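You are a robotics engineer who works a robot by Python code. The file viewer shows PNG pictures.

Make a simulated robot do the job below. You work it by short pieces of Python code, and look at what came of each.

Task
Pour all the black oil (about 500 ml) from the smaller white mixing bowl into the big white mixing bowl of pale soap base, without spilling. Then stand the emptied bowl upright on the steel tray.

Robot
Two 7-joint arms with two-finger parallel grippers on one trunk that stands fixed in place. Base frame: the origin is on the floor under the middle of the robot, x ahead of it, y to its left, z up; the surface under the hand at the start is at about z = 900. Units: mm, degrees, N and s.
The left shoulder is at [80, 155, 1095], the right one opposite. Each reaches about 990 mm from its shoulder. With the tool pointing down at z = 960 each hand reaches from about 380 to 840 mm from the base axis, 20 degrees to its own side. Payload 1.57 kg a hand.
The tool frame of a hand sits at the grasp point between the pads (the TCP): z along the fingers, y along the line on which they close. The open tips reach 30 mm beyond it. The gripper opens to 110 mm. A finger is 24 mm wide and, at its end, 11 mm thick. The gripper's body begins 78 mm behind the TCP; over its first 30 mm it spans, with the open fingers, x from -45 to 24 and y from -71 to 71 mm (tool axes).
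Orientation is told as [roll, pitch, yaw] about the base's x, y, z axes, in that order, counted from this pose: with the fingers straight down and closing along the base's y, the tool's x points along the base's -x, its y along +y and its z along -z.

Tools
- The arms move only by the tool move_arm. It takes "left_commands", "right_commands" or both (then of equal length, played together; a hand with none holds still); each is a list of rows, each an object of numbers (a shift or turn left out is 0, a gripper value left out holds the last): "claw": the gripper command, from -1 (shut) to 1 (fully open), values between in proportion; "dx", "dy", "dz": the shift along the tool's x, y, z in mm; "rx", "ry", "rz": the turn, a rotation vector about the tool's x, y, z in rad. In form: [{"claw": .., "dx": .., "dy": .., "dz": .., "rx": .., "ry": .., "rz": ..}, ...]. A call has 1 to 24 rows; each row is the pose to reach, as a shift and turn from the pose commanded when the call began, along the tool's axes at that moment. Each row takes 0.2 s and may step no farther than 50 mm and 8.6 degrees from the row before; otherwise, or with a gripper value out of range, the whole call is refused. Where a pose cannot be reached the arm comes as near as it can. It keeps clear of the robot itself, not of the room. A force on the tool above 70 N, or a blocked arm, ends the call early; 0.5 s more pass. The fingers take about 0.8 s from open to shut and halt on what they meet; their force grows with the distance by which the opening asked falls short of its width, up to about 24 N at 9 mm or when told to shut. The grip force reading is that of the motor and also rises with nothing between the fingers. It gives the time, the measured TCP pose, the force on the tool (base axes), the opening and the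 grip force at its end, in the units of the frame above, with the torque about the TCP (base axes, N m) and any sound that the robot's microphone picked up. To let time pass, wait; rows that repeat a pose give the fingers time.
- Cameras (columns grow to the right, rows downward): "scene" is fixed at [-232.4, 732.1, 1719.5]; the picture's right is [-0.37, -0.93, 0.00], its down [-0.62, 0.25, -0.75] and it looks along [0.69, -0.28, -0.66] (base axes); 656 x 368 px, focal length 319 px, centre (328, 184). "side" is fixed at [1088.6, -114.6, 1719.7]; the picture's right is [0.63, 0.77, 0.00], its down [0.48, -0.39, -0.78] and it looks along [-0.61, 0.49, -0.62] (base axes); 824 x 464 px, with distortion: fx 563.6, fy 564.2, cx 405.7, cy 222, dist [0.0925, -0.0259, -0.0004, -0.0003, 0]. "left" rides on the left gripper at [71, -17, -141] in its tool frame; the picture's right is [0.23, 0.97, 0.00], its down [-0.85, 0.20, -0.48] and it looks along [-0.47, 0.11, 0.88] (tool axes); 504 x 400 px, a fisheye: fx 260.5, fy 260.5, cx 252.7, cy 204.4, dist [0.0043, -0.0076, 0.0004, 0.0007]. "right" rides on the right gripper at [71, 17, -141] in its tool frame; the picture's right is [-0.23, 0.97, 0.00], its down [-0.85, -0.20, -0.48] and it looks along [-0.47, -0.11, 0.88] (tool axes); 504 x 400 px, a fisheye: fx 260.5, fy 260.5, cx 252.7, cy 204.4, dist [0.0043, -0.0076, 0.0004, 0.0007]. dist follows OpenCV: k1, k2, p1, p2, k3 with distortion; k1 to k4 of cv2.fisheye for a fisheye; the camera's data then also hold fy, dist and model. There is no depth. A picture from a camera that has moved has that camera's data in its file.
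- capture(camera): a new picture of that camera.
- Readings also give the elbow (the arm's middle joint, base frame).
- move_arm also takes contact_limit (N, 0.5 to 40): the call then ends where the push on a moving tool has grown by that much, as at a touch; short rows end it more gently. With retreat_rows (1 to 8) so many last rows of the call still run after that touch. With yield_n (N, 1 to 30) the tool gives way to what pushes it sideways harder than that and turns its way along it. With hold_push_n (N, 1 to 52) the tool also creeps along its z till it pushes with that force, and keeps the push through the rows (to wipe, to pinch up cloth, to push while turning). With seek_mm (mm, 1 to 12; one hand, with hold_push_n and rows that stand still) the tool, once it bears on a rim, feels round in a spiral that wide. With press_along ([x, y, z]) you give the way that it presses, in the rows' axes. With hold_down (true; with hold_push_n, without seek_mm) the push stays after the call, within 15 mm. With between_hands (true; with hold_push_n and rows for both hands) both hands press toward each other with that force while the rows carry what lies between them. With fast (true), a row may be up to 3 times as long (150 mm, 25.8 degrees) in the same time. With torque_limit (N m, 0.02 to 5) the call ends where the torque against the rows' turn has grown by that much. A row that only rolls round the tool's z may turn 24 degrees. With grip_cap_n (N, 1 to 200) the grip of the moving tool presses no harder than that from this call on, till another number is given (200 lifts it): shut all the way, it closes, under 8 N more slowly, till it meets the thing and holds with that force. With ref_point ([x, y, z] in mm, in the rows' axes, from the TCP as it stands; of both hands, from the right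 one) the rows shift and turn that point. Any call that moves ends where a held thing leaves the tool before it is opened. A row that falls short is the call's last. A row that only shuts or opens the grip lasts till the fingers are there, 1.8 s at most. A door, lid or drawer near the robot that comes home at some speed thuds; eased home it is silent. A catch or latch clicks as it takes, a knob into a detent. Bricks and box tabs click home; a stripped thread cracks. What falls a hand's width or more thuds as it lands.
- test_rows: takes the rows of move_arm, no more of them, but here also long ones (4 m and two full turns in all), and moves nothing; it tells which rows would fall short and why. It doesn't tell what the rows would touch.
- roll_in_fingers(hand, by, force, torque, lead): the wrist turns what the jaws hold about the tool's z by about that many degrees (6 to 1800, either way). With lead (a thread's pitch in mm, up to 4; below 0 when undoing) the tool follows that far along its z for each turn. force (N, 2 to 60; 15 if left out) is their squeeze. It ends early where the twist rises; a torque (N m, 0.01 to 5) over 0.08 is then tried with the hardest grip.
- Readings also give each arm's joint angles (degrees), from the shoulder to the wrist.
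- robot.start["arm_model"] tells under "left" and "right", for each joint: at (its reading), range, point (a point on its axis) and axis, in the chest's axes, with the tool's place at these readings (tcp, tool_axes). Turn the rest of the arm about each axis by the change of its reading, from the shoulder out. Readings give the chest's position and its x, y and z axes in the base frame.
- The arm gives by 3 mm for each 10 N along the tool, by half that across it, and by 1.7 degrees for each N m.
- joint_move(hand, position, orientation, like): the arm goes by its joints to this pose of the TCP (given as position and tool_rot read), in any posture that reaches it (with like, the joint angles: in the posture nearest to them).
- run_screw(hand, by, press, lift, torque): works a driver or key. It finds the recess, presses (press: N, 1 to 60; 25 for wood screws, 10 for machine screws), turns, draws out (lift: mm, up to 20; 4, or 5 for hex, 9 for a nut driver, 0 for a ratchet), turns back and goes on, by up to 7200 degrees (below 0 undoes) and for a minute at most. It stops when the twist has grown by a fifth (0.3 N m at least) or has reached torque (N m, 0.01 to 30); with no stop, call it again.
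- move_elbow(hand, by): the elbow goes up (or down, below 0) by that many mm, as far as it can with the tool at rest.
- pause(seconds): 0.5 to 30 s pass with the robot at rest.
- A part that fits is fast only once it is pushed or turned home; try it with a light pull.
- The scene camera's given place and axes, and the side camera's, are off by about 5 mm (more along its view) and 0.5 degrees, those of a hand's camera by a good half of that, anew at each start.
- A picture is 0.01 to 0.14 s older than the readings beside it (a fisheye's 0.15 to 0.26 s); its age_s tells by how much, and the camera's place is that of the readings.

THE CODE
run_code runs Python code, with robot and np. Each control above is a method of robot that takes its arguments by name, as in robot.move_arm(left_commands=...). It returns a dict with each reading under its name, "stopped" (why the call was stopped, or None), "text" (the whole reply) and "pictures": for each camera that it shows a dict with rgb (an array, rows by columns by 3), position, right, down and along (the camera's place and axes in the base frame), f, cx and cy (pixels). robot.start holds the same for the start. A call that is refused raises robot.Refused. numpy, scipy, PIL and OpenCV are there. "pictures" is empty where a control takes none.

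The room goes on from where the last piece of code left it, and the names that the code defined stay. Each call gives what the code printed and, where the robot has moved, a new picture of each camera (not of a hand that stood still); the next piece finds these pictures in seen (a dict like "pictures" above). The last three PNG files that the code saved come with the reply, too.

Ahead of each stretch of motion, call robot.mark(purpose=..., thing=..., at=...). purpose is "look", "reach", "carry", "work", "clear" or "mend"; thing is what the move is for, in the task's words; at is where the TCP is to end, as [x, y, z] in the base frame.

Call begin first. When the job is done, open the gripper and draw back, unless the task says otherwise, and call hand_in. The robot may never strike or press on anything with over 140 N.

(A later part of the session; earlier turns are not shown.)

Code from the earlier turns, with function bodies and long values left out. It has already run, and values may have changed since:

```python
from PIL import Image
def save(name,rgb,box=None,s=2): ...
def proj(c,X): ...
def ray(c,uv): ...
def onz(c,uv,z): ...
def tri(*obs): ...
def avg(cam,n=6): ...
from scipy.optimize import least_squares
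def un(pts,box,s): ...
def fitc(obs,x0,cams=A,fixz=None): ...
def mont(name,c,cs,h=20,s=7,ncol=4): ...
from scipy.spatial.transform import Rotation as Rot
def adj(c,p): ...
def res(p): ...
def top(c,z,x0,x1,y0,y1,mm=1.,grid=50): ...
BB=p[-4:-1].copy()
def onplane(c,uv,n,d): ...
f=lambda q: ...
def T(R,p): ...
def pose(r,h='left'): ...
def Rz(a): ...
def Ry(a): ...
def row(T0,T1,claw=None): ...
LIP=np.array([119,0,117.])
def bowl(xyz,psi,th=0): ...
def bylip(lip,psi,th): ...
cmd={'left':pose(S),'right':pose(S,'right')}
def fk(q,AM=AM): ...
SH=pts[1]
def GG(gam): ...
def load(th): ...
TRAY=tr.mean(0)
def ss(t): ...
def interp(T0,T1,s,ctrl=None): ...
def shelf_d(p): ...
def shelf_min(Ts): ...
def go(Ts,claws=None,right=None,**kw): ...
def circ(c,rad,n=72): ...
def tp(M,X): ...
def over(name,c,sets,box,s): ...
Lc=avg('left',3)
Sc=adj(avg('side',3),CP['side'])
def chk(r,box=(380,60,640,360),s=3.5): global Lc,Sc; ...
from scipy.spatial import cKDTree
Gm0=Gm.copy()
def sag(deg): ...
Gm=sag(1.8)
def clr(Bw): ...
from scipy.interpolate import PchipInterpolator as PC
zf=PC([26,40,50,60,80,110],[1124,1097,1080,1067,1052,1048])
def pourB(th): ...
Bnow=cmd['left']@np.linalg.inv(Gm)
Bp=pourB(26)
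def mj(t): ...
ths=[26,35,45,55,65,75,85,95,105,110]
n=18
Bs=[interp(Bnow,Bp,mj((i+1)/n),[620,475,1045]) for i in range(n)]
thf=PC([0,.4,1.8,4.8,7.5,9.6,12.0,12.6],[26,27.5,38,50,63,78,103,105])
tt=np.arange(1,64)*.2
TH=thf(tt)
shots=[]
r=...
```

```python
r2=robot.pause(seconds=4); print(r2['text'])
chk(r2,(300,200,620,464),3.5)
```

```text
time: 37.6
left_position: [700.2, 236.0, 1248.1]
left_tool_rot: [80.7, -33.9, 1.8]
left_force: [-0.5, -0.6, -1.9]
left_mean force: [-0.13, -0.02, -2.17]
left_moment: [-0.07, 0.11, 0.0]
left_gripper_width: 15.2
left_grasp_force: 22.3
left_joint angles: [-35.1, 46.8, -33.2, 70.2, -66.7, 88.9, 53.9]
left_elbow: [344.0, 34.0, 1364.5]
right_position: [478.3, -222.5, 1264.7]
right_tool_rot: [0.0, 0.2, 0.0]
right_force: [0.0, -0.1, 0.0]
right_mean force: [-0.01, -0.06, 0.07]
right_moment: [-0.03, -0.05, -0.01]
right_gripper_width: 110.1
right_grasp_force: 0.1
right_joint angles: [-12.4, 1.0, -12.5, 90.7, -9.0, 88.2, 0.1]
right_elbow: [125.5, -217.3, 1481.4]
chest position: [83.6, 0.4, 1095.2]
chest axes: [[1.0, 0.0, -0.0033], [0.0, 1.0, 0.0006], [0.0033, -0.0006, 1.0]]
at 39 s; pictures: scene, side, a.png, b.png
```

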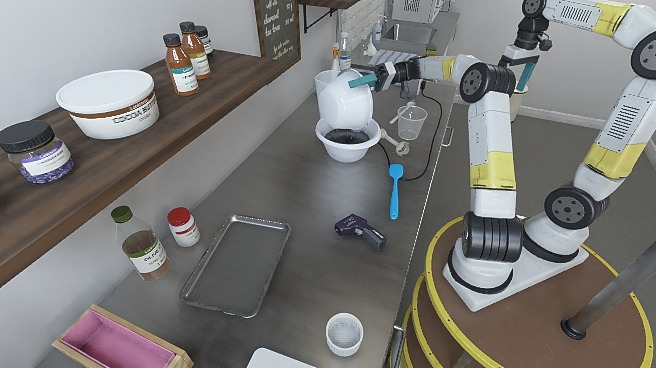

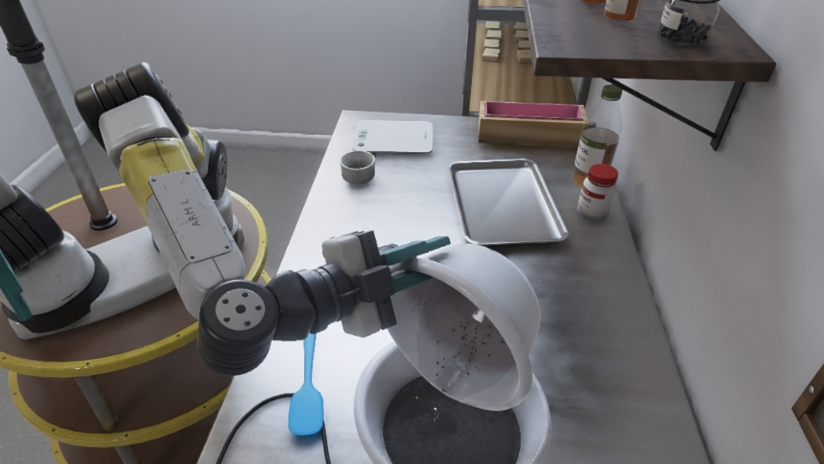

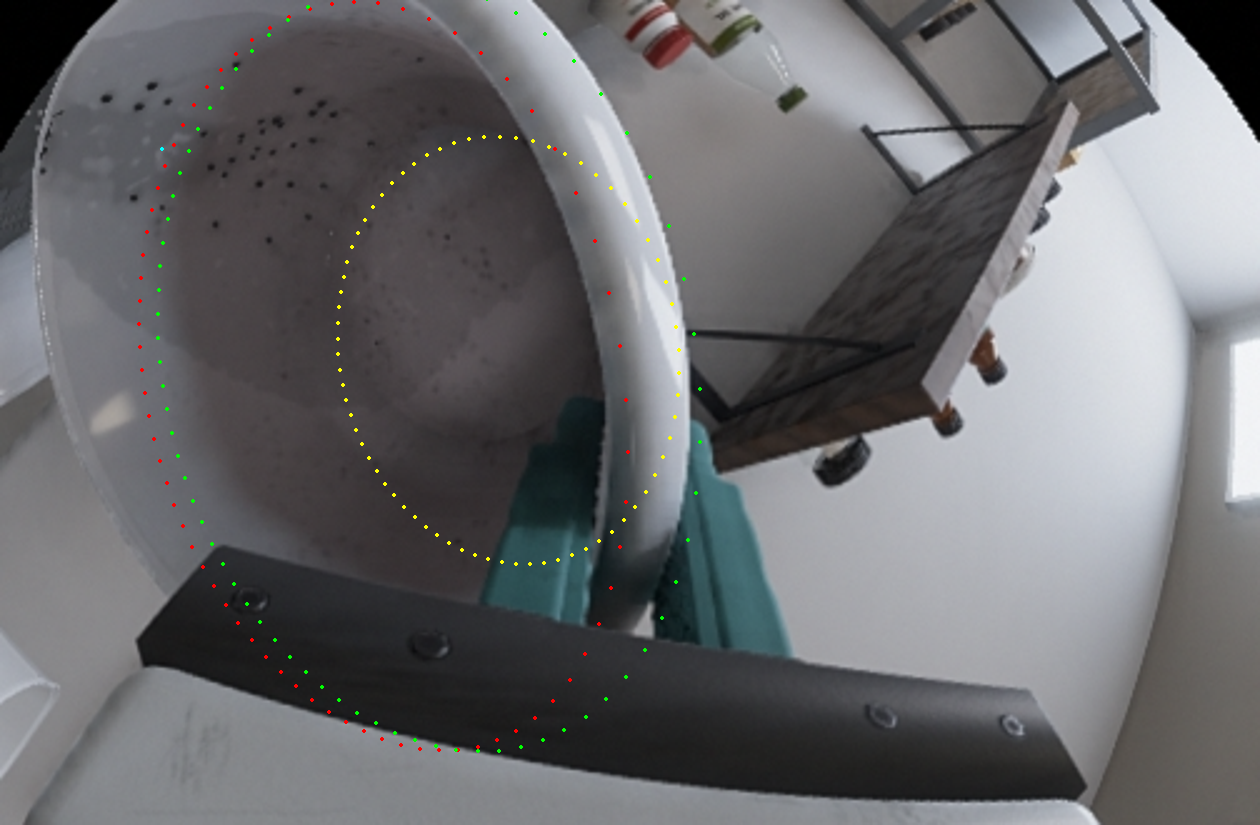

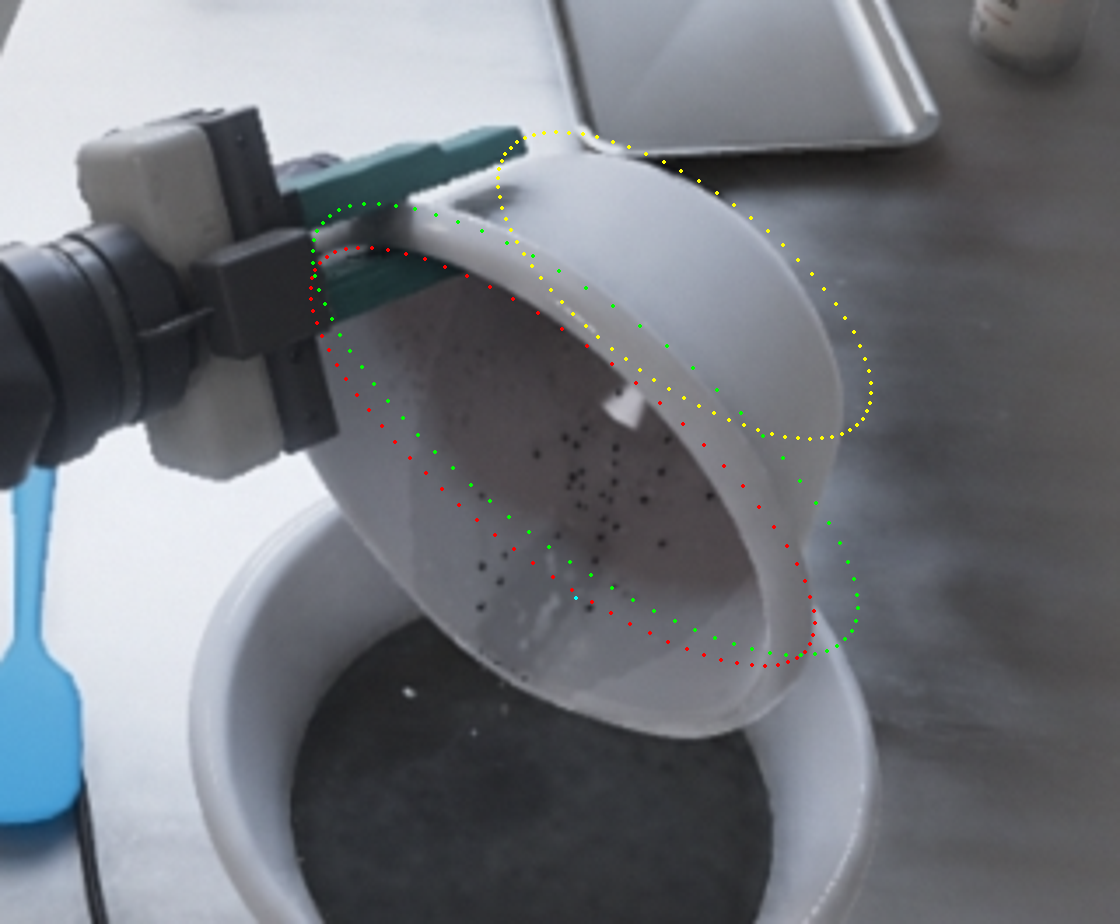

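```python
Lf,Sf=Lc,Sc; Tf=pose(r2)
eL=un([(85,15),(50,75),(34,160),(34,270),(50,370),(90,470),(150,570)],(0,0),2.5)
eS=un([(312,455),(355,530),(420,610),(500,675),(590,722),(680,739)],(300,200),3.5)
iS=un([(470,270),(570,330),(660,415),(735,520),(765,620)],(300,200),3.5)
def Ginv(v):
    R=Rot.from_rotvec(np.radians(v)).as_matrix(); pv=np.array([0,0,-32.]); return T(R,pv-R@pv)@np.linalg.inv(Gm0)
def dcurve(c,X,uv): return cKDTree(proj(c,X)).query(uv)[0]
def f(v):
    Bw=Tf@Ginv(v)
    return np.r_[dcurve(Lf,tp(Bw,rimc(112)),eL),dcurve(Sf,tp(Bw,rimc(112)),eS),dcurve(Sf,tp(Bw,rimc(107)),iS)]
def rimc(rad):
    a=np.linspace(-np.pi,np.pi,2000); q=rad+9*np.exp(-(a/np.radians(15))**2); return np.c_[q*np.cos(a),q*np.sin(a),np.full(len(a),118.)]
rr=least_squares(f,[10,0,0],diff_step=1e-2,x_scale=1); 
from scipy.optimize import minimize
rr=minimize(lambda v:(f(v)**2).sum(),[10,1,1],method='Powell'); print(rr.x,f(rr.x)); v1=rr.x
Bw=Tf@Ginv(v1); print('tilt',np.degrees(np.arccos(Bw[2,2])),'lip',tp(Bw,LIP),'clr',clr(Bw))
r2=robot.pause(seconds=4); print(r2['left_mean force'])
Gm1=Gm.copy(); Gm=np.linalg.inv(Ginv(v1))
chk(r2,(300,200,620,464),3.5)
```

```text
[9.11 9.07 0.96] [6.62 3.37 0.7  1.12 1.32 0.41 1.4  5.45 4.13 3.51 4.64 1.64 1.18 0.97 0.98 0.94 1.85 1.58]
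tilt 91.93736084443456 lip [[ 743.45  215.99 1037.32]] clr 44.9274046372122
[-0.08, -0.14, -2.06]
at 47 s; pictures: scene, side, a.png, b.png
```

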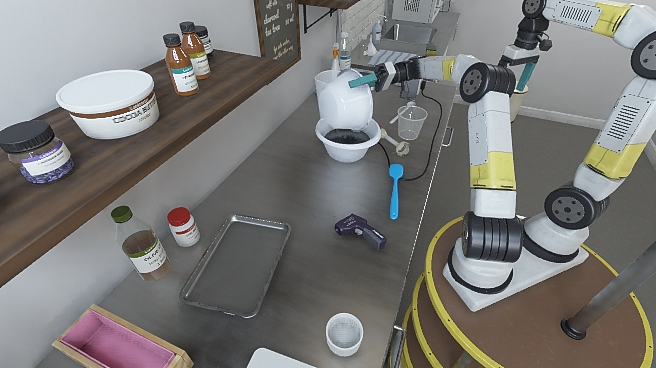

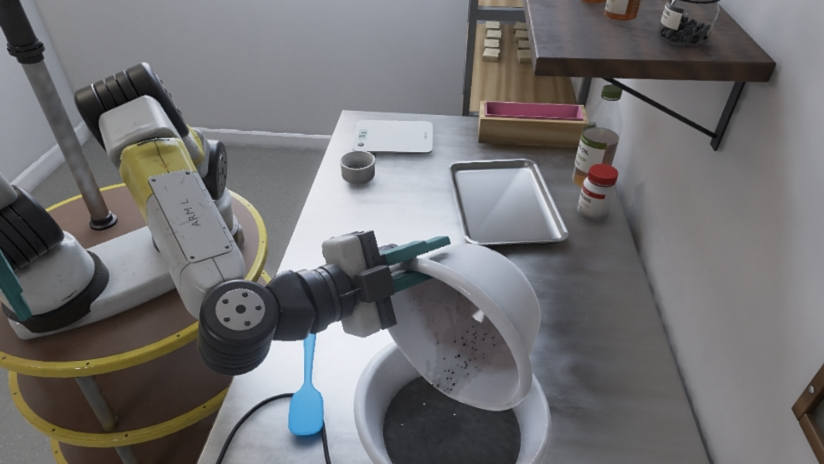

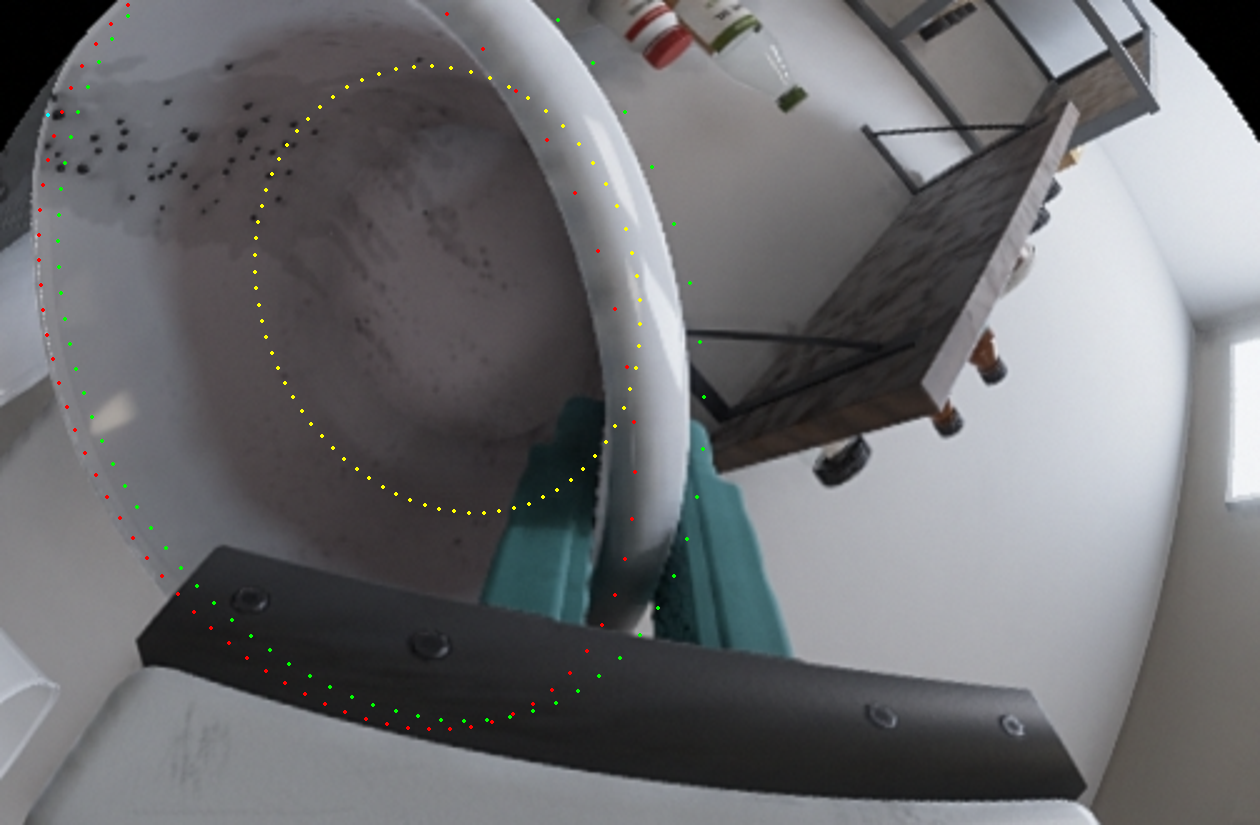

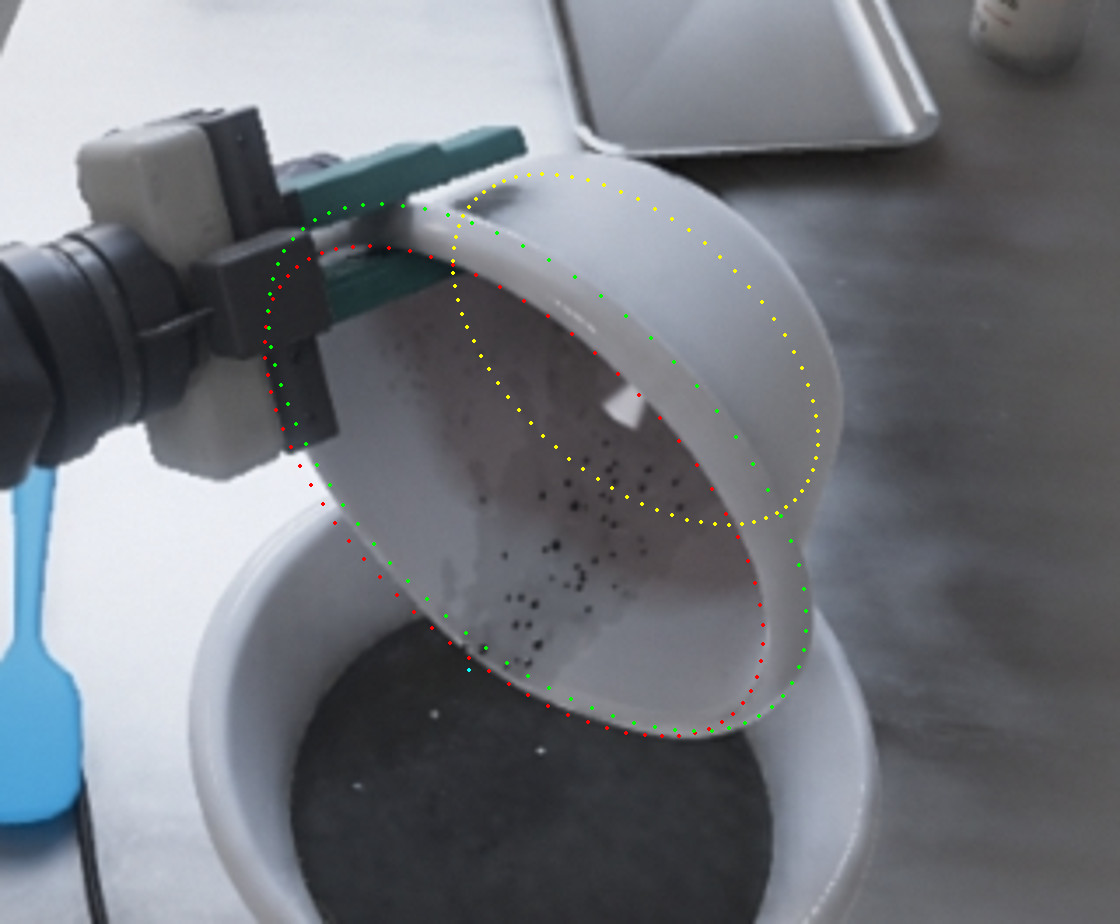

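```python
r2=robot.pause(seconds=8); print(r2['left_mean force'])
chk(r2,(300,200,620,464),3.5)
Gm2=Gm.copy()
def backT(th):
    lift=np.interp(th,[26,70,105],[22,18,0])
    return T(np.eye(3),[-lift*.5,-lift*.3,lift])@pourB(th)@Gm1
for th in [105,95,85,75,65,55,45,35,26]:
    x=backT(th); print(th,[round(clr(x@Ginv(v))) for v in ([-2,0,0],v1,[-2,9,0],[10,0,0])],round(shelf_min([x])),tp(x@Ginv(v1),LIP))
```

```text
[0.09, -0.11, -2.06]
105 [53, 47, 47, 55] 387 [[ 746.17  215.74 1037.63]]
95 [54, 49, 50, 57] 347 [[ 745.43  212.93 1052.24]]
85 [52, 44, 44, 52] 306 [[ 744.36  211.61 1067.7 ]]
75 [46, 40, 38, 47] 265 [[ 742.38  212.87 1084.41]]
65 [43, 38, 35, 45] 224 [[ 740.44  217.23 1103.37]]
55 [39, 37, 32, 43] 188 [[ 738.89  223.45 1122.24]]
45 [39, 40, 32, 46] 158 [[ 736.62  230.69 1144.65]]
35 [39, 46, 33, 50] 137 [[ 733.61  238.75 1168.89]]
26 [39, 55, 35, 55] 116 [[ 730.28  246.49 1191.08]]
at 55 s; pictures: scene, side, a.png, b.png
```

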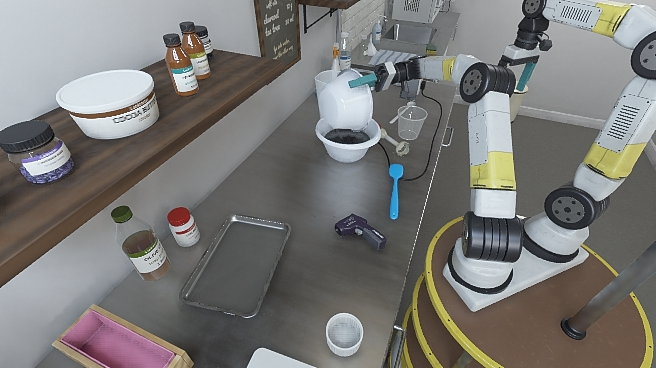

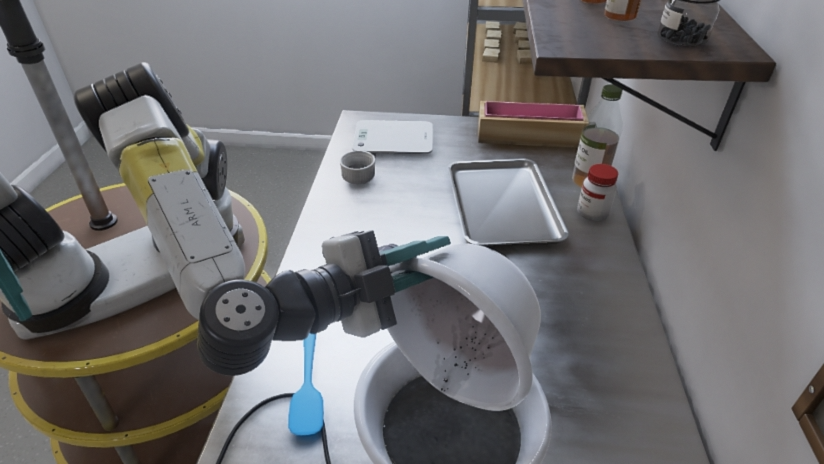

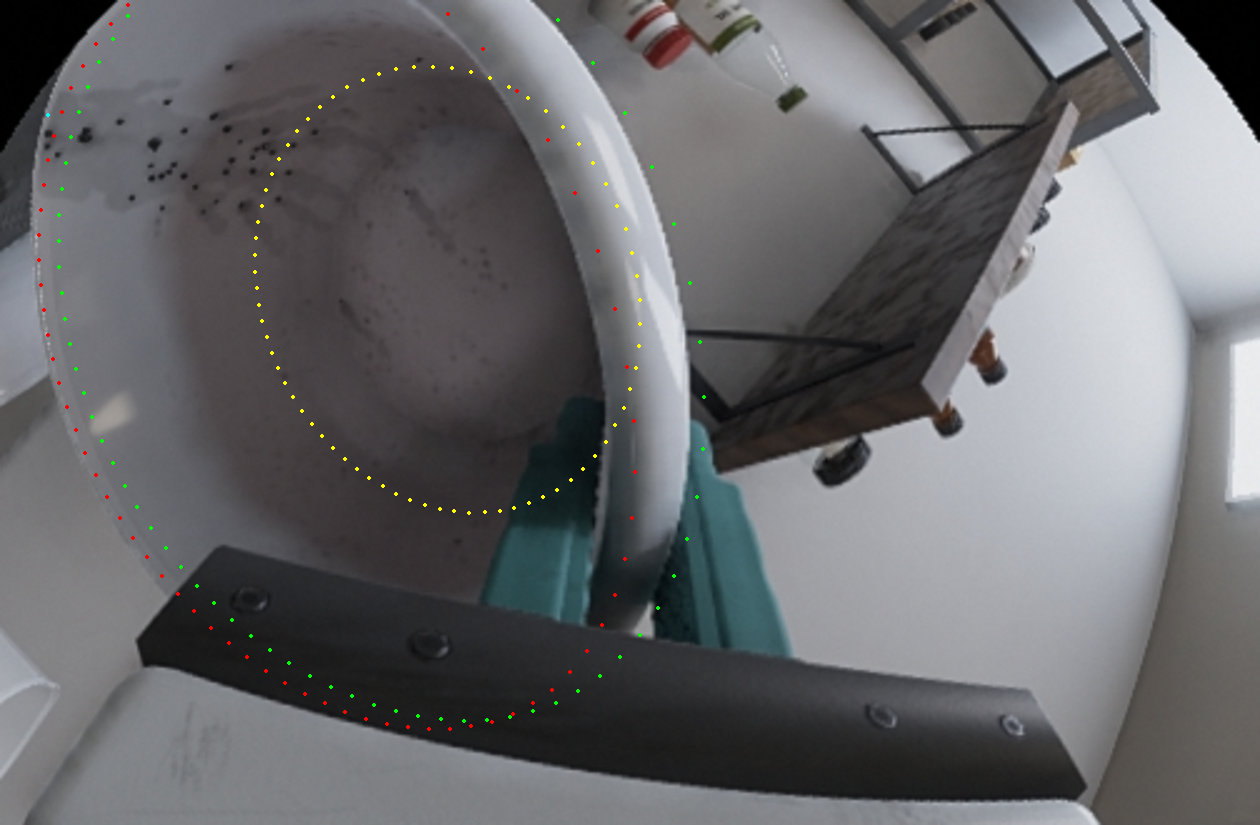

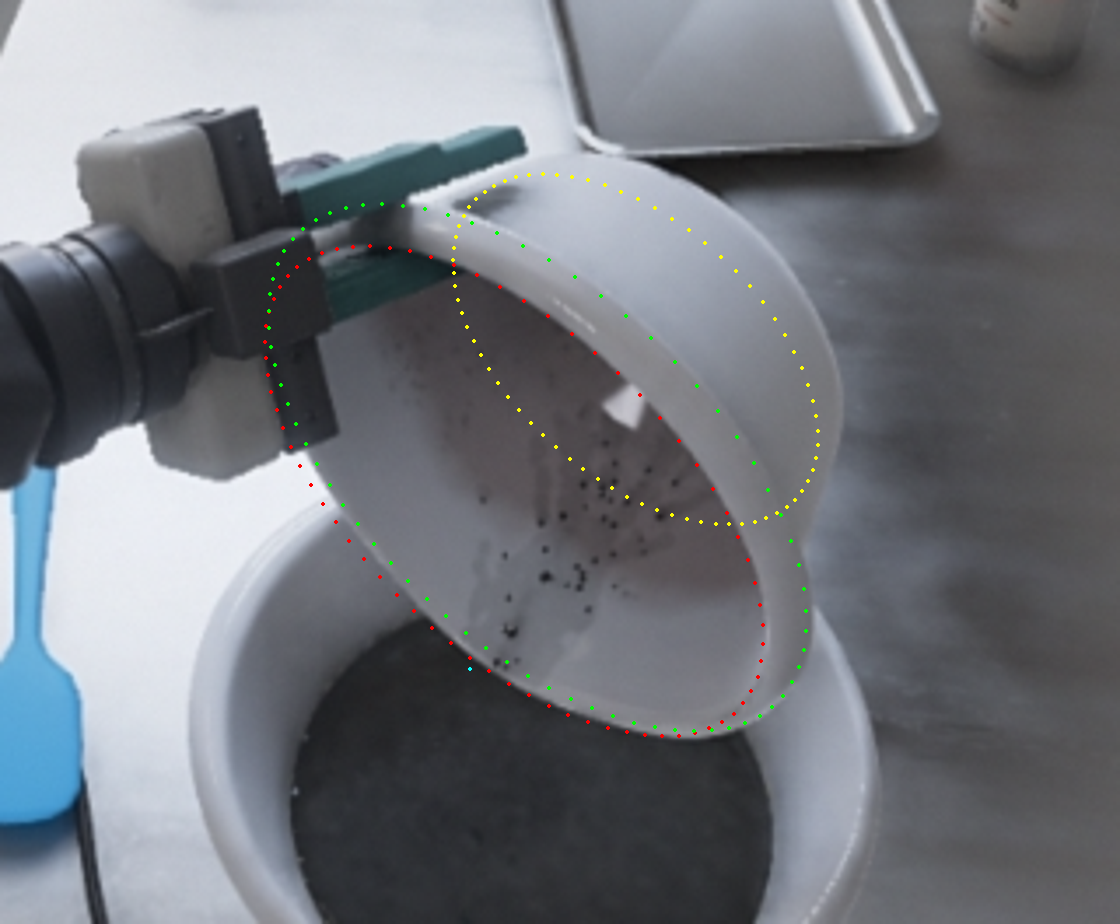

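```python
n=17
Ts=[backT(105-(105-26)*ss((i+1)/n)) for i in range(n)]
robot.mark(purpose='work',thing='smaller white mixing bowl',at=Ts[-1][:3,3].tolist())
r=go(Ts)
chk(r,(330,100,650,464),3)
```

```text
time: 59.4
left_position: [600.0, 418.6, 1202.7]
left_tool_rot: [-6.0, -14.5, 58.8]
left_force: [0.3, 0.6, -1.6]
left_moment: [0.07, 0.15, 0.02]
left_gripper_width: 15.2
left_grasp_force: 21.5
left_joint angles: [3.9, 16.6, -21.4, 79.3, -5.8, 66.1, 35.0]
left_elbow: [224.6, 239.0, 1452.3]
right_position: [478.2, -220.2, 1265.6]
right_tool_rot: [-0.1, 0.2, 0.0]
right_force: [-0.4, 0.2, -0.2]
right_moment: [0.04, 0.0, 0.0]
right_gripper_width: 110.1
right_grasp_force: 0.1
right_joint angles: [-12.3, 1.1, -12.5, 90.7, -9.0, 88.2, 0.1]
right_elbow: [125.0, -216.4, 1482.6]
left joints allow a turn about the tool's z of: [220.0, -180.0]
chest position: [83.9, 0.5, 1093.9]
chest axes: [[1.0, 0.0, -0.0028], [0.0, 1.0, -0.0004], [0.0028, 0.0004, 1.0]]
cmd [ 602.38  420.33 1202.18] [ -5.95 -14.43  58.68]
at 60 s; pictures: scene, left, side, a.png, b.png
```

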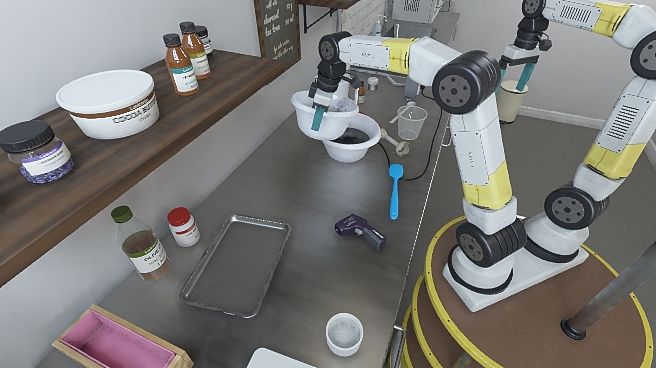

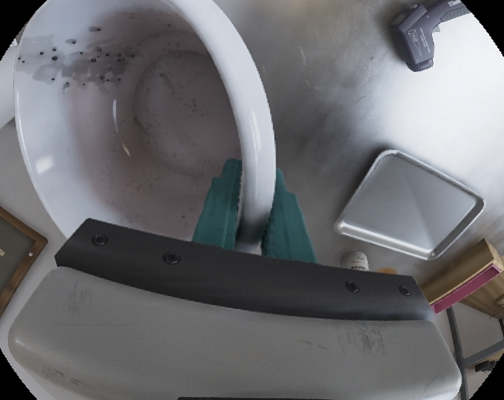

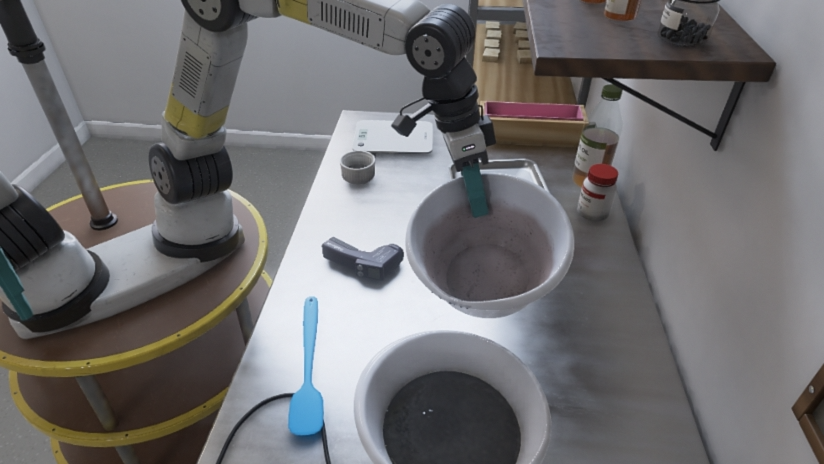

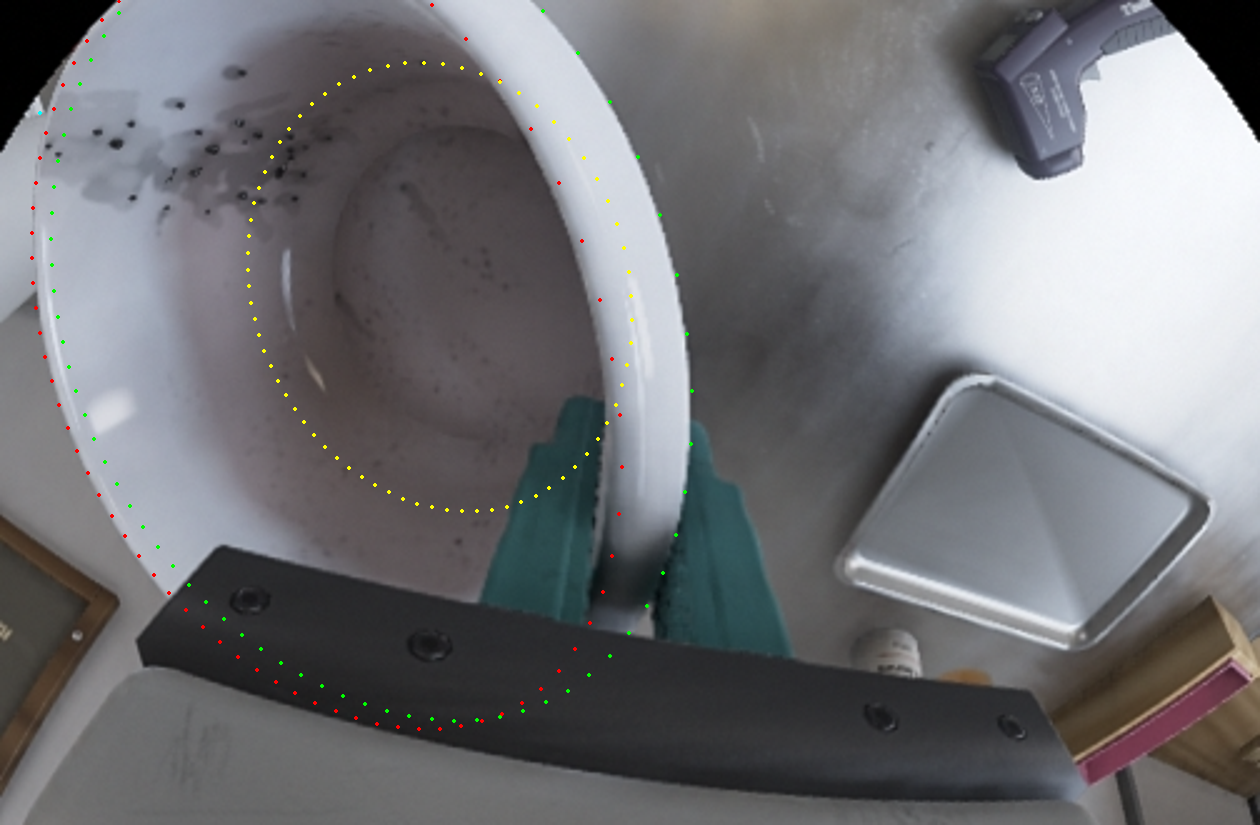

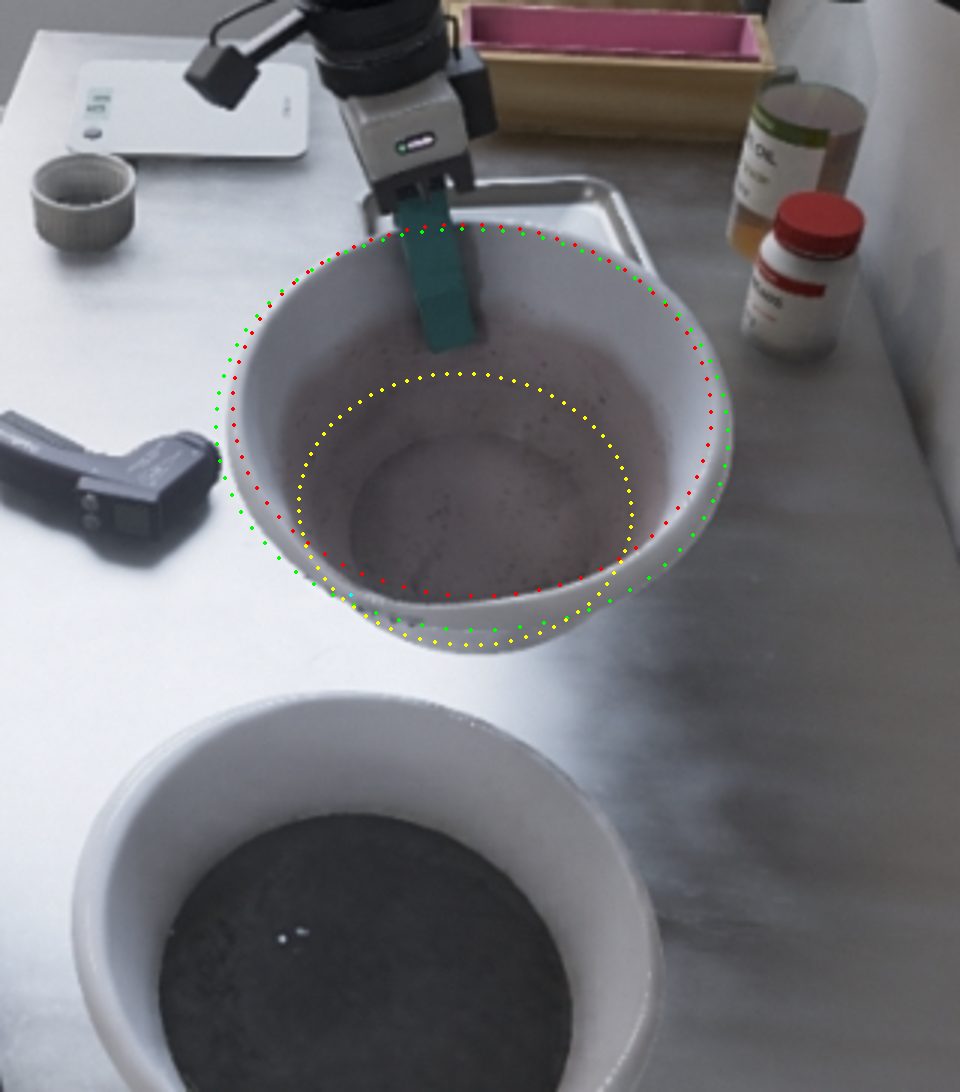

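```python
Lf,Sf=Lc,Sc; Tf=pose(r)
eL=un([(105,12),(65,65),(42,150),(34,270),(52,390),(100,495),(155,580)],(0,0),2.5)
fL=un([(560,12),(610,100),(655,210),(684,340),(688,440)],(0,0),2.5)
iL=un([(440,15),(500,85),(555,190),(592,310),(605,390)],(0,0),2.5)
rS=un([(243,400),(265,325),(320,265),(380,238),(520,232),(600,255),(670,305),(712,375),(714,440),(680,515),(610,570),(530,595),(255,480)],(330,100),3)
def Ginv6(v): return T(np.eye(3),v[3:])@Ginv(v[:3])
def f(v):
    Bw=Tf@Ginv6(v)
    return np.r_[dcurve(Lf,tp(Bw,rimc(111)),eL),dcurve(Lf,tp(Bw,circ([0,0,106],116.5,2000)),fL),dcurve(Lf,tp(Bw,circ([0,0,115],106,2000)),iL),dcurve(Sf,tp(Bw,rimc(108.4)),rS),np.array(v[3:])/3]
rr=minimize(lambda v:(f(v)**2).sum(),[*v1,0,0,0],method='Powell'); v2=rr.x; print(v2,f(v2))
Gm=np.linalg.inv(Ginv6(v2))
print('tray by hand cam',onz(Lc,un([(975,374),(1211,505),(1080,648),(836,572)],(0,0),2.5),917).mean(0),TRAY)
Bnow=cmd['left']@np.linalg.inv(Gm); print(Bnow)
for ps in [-60,-50,-40,-30]:
    Be=bowl([TRAY[0],TRAY[1],930],ps); x=Be@Gm; w=x[:3,3]-243*x[:3,2]
    n=16; Bs=[interp(Bnow,Be,ss((i+1)/n),[420,600,1080]) for i in range(n)]
    print(ps,x[:3,3],w,np.linalg.norm(w-SH),shelf_min([b@Gm for b in Bs]),min(clr(b) for b in Bs),robot.test_rows(left_commands=[row(cmd['left'],b@Gm) for b in Bs])['text'])
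print(np.array([b[:3,3] for b in Bs]))
```

```text
[ 8.28  7.94  1.87 -0.28 -0.78 -1.04] [ 1.13  0.26  1.61  0.78  1.6   0.5   0.27  5.3   1.39  0.28  0.62  1.24  0.27  0.19  1.27  1.84  1.78  3.62  1.89  0.11  0.2   1.26  0.16  0.91  2.27  2.02
  1.88  0.88  0.3   2.09 -0.09 -0.26 -0.35]
tray by hand cam [384.05 751.81 917.  ] [387.62 753.47 917.  ]
[[   0.34    0.93    0.1   676.43]
 [  -0.91    0.36   -0.22  379.99]
 [  -0.24   -0.02    0.97 1102.82]
 [   0.      0.      0.      1.  ]]
-60 [ 295.52  799.68 1009.77] [ 217.09  800.76 1239.76] 675.6727093717146 112.38233968617033 52.86533031467871 every row is in reach
-50 [ 288.89  782.99 1009.77] [ 211.47  770.42 1239.76] 645.5893273006027 113.31000680405934 52.86491514435184 every row is in reach
-40 [ 285.27  765.39 1009.77] [ 211.2   739.58 1239.76] 616.207713828558 114.24126765042722 52.86395007292045 every row is in reach
-30 [ 284.75  747.44 1009.77] [ 216.3   709.15 1239.76] 588.5908383067405 115.1761675095956 52.86242214884562 every row is in reach
[[ 670.7   384.92 1102.29]
 [ 654.81  398.77 1100.62]
 [ 631.01  420.03 1097.53]
 [ 601.77  447.12 1092.58]
 [ 569.54  478.47 1085.39]
 [ 536.59  512.55 1075.65]
 [ 504.9   547.95 1063.22]
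 [ 476.01  583.36 1048.21]
 [ 451.03  617.62 1030.98]
 [ 430.54  649.69 1012.19]
 [ 414.7   678.7   992.74]
 [ 403.21  703.89  973.77]
 [ 395.51  724.58  956.6 ]
 [ 390.82  740.16  942.66]
 [ 388.38  750.01  933.35]
 [ 387.62  753.47  930.  ]]
at 60 s; pictures: scene, side
```

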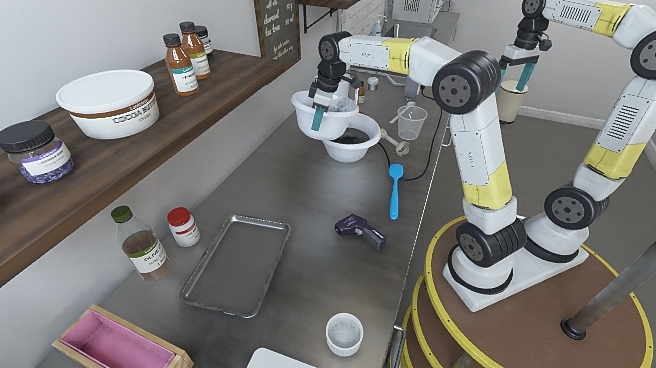

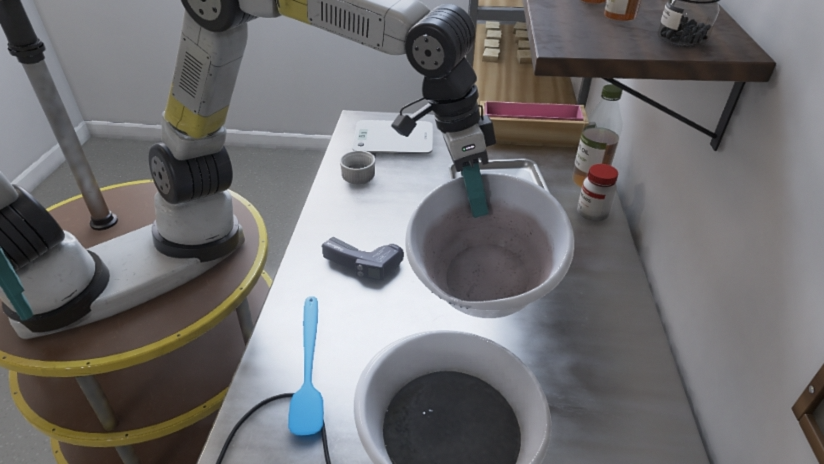

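```python
Be=bowl([386.5,753,932],-50)
n=16; Bs=[interp(Bnow,Be,ss((i+1)/n),[420,600,1085]) for i in range(n)]
robot.mark(purpose='carry',thing='emptied bowl to the steel tray',at=(bowl([386.5,753,901],-50)@Gm)[:3,3].tolist())
r=go([b@Gm for b in Bs])
chk(r,(380,40,640,280),4)
```

```text
Traceback (most recent call last):
  File "code25", line 5, in <module>
    r=go([b@Gm for b in Bs])
  File "code11", line 15, in go
    r=robot.move_arm(**a,**kw)
Refused: row 7 steps farther than a row can; nothing moved
at 60 s; pictures: scene, side
```

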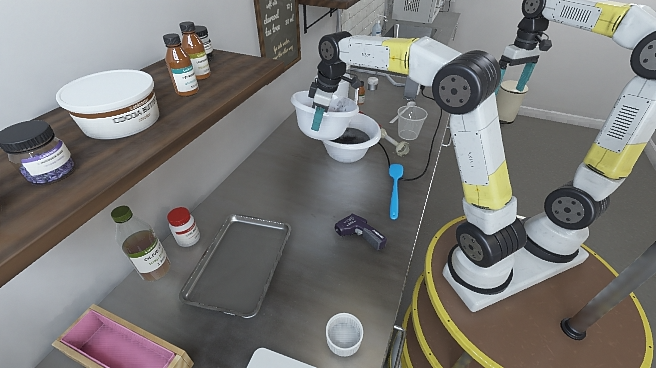

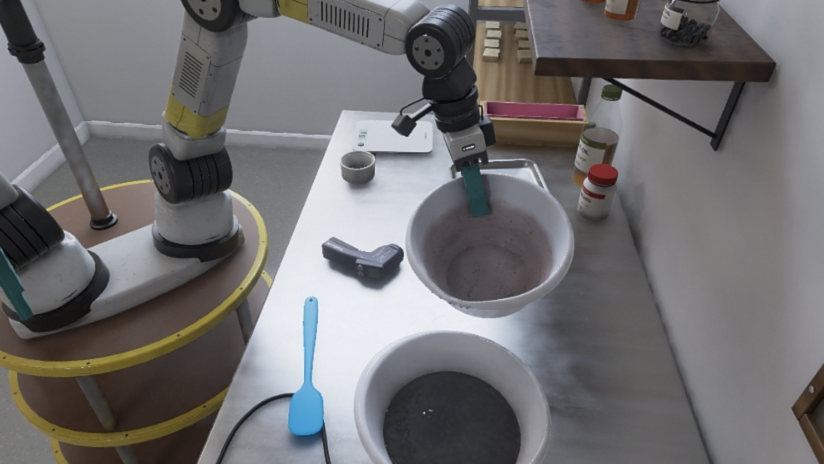

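```python
n=20; Bs=[interp(Bnow,Be,ss((i+1)/n),[420,600,1085]) for i in range(n)]
r=go([b@Gm for b in Bs])
chk(r,(380,40,640,280),4)
```

```text
time: 65.2
left_position: [285.7, 781.0, 1012.9]
left_tool_rot: [-17.5, -6.6, 80.0]
left_force: [0.2, 0.8, -2.0]
left_moment: [0.07, 0.17, -0.04]
left_gripper_width: 15.2
left_grasp_force: 21.8
left_joint angles: [60.3, 36.2, -29.5, 72.5, 37.8, 64.3, -18.8]
left_elbow: [193.8, 432.0, 1350.2]
right_position: [477.3, -219.4, 1265.6]
right_tool_rot: [-0.1, 0.2, 0.0]
right_force: [0.1, -0.1, 0.3]
right_moment: [0.02, -0.02, 0.01]
right_gripper_width: 110.1
right_grasp_force: 0.0
right_joint angles: [-12.3, 1.2, -12.5, 90.6, -8.9, 88.2, 0.0]
right_elbow: [125.0, -216.4, 1482.6]
left joints allow a turn about the tool's z of: [210.0, -200.0]
chest position: [82.9, 1.3, 1095.1]
chest axes: [[1.0, 0.0, -0.0023], [0.0, 1.0, -0.0014], [0.0023, 0.0014, 1.0]]
cmd [ 287.77  782.52 1011.77] [-17.75  -6.38  80.08]
at 65 s; pictures: scene, left, side, a.png, b.png
```

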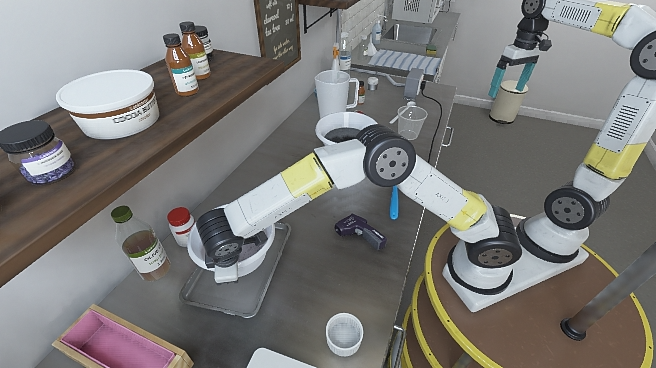

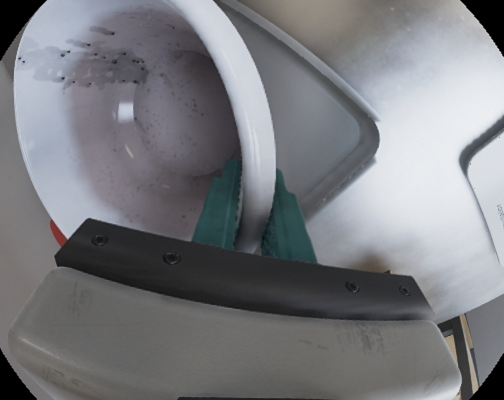

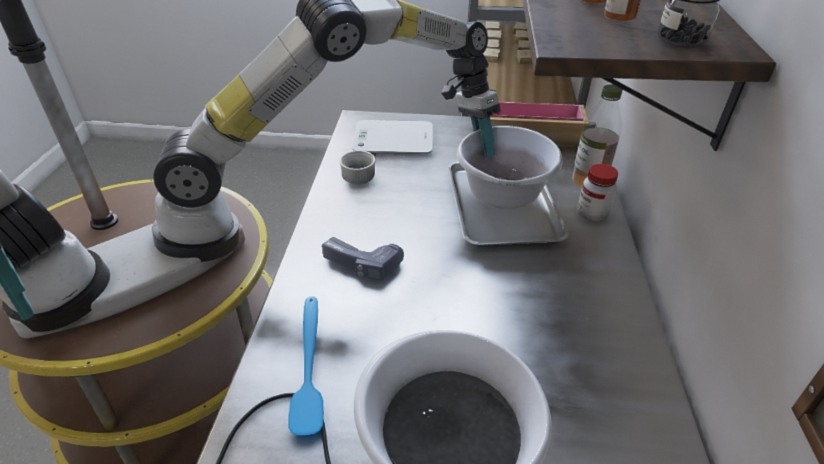

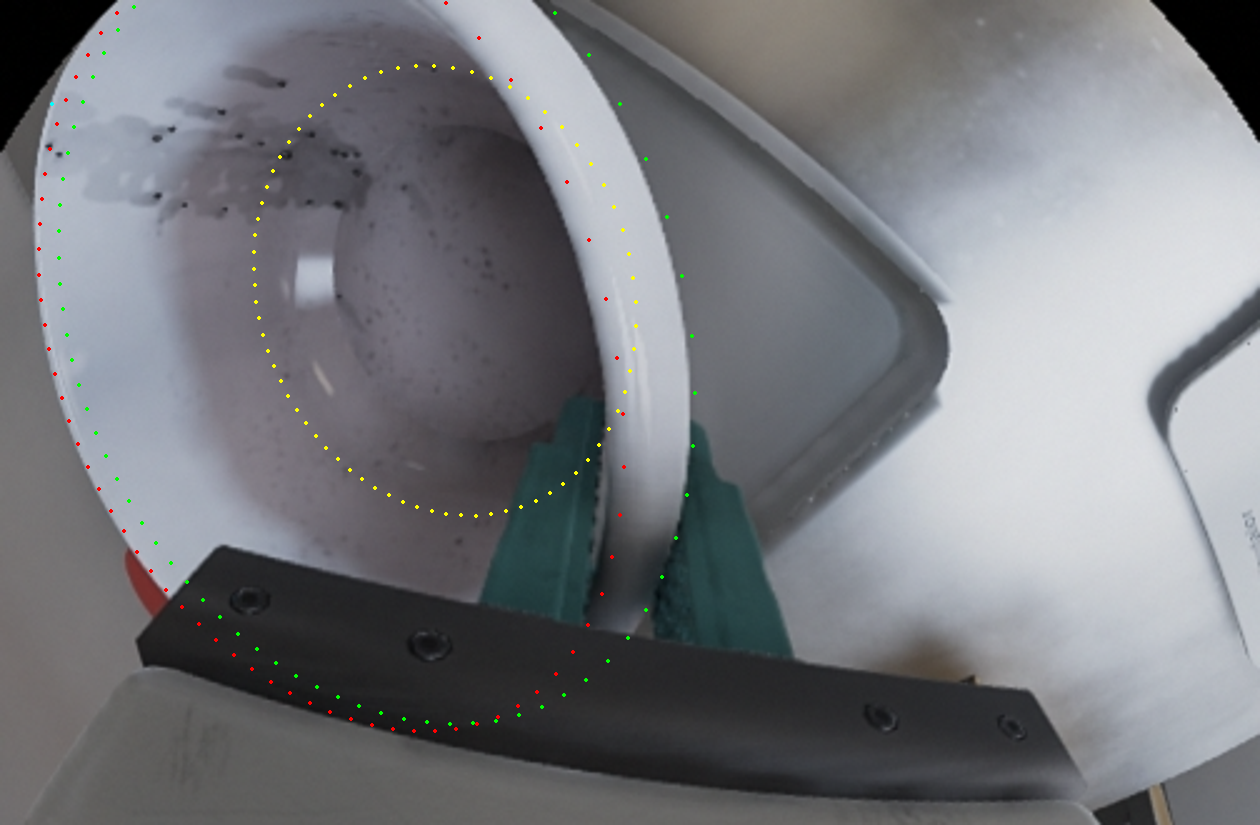

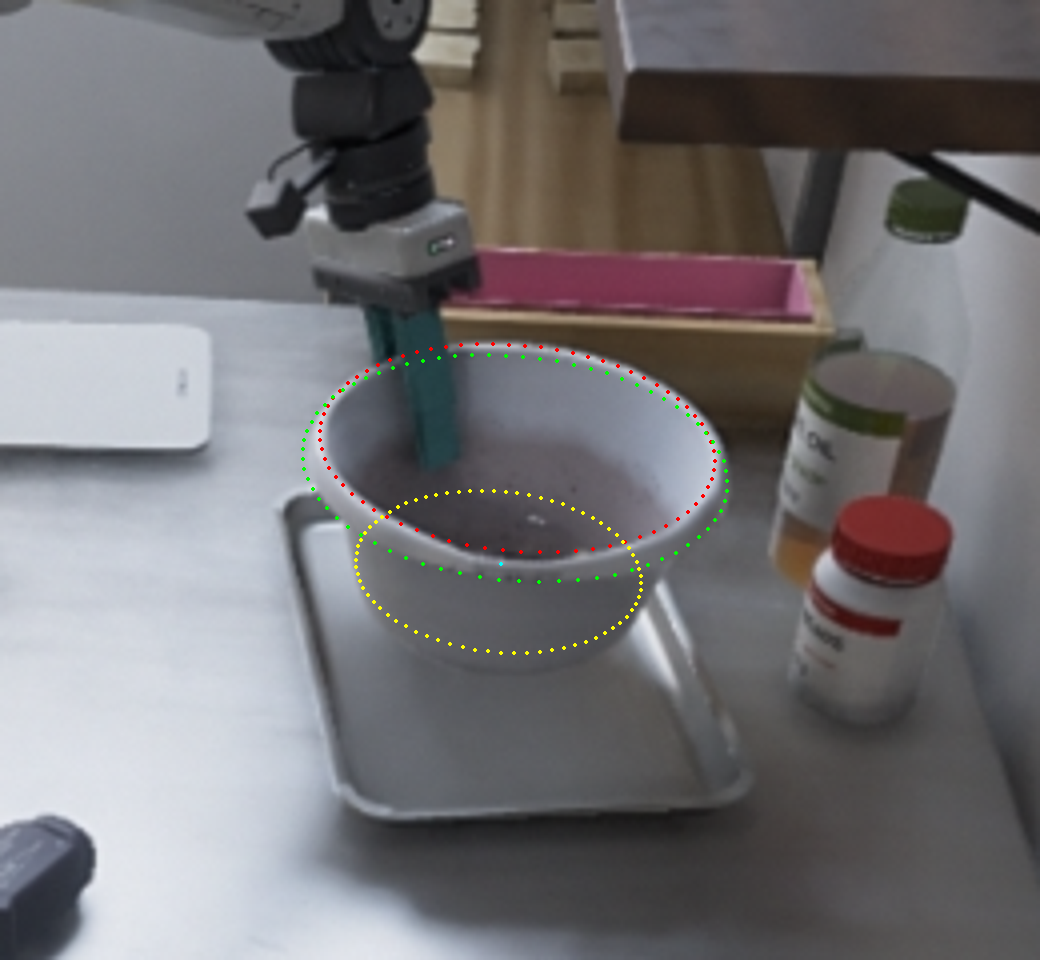

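```python
T0=cmd['left'].copy()
r=go([T(np.eye(3),[0,0,-d])@T0 for d in [4,9,14,19,23,26,28.5,30.5,32,33.5,35]],contact_limit=3)
print(pose(r)@np.linalg.inv(Gm))
chk(r,(380,40,640,280),4)
```

```text
time: 67.6
left_position: [287.8, 781.1, 986.6]
left_tool_rot: [-17.9, -6.4, 80.2]
left_force: [-0.8, 0.8, -1.0]
left_moment: [0.06, 0.12, 0.02]
left_gripper_width: 15.2
left_grasp_force: 22.4
left_joint angles: [61.2, 37.9, -28.3, 74.0, 39.2, 61.7, -20.6]
left_elbow: [193.0, 439.5, 1339.8]
right_position: [477.4, -219.4, 1265.6]
right_tool_rot: [-0.1, 0.2, 0.0]
right_force: [-0.5, 0.0, -0.2]
right_moment: [0.0, 0.02, 0.0]
right_gripper_width: 110.1
right_grasp_force: 0.1
right_joint angles: [-12.3, 1.2, -12.5, 90.6, -8.9, 88.2, 0.0]
right_elbow: [125.0, -216.4, 1482.6]
left joints allow a turn about the tool's z of: [210.0, -200.0]
chest position: [82.9, 1.3, 1095.1]
chest axes: [[1.0, 0.0, -0.0023], [0.0, 1.0, -0.0013], [0.0023, 0.0013, 1.0]]
stopped in row 8 (left hand): the force on the tool changed by as much as was asked; the commanded pose now lies on the row's line, as far along as the tool got
cmd [287.77 782.52 976.77] [-17.75  -6.38  80.08]
[[  0.64   0.76  -0.   386.79]
 [ -0.76   0.64   0.   751.75]
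 [  0.     0.     1.   907.09]
 [  0.     0.     0.     1.  ]]
at 68 s; pictures: scene, left, side, a.png, b.png
```

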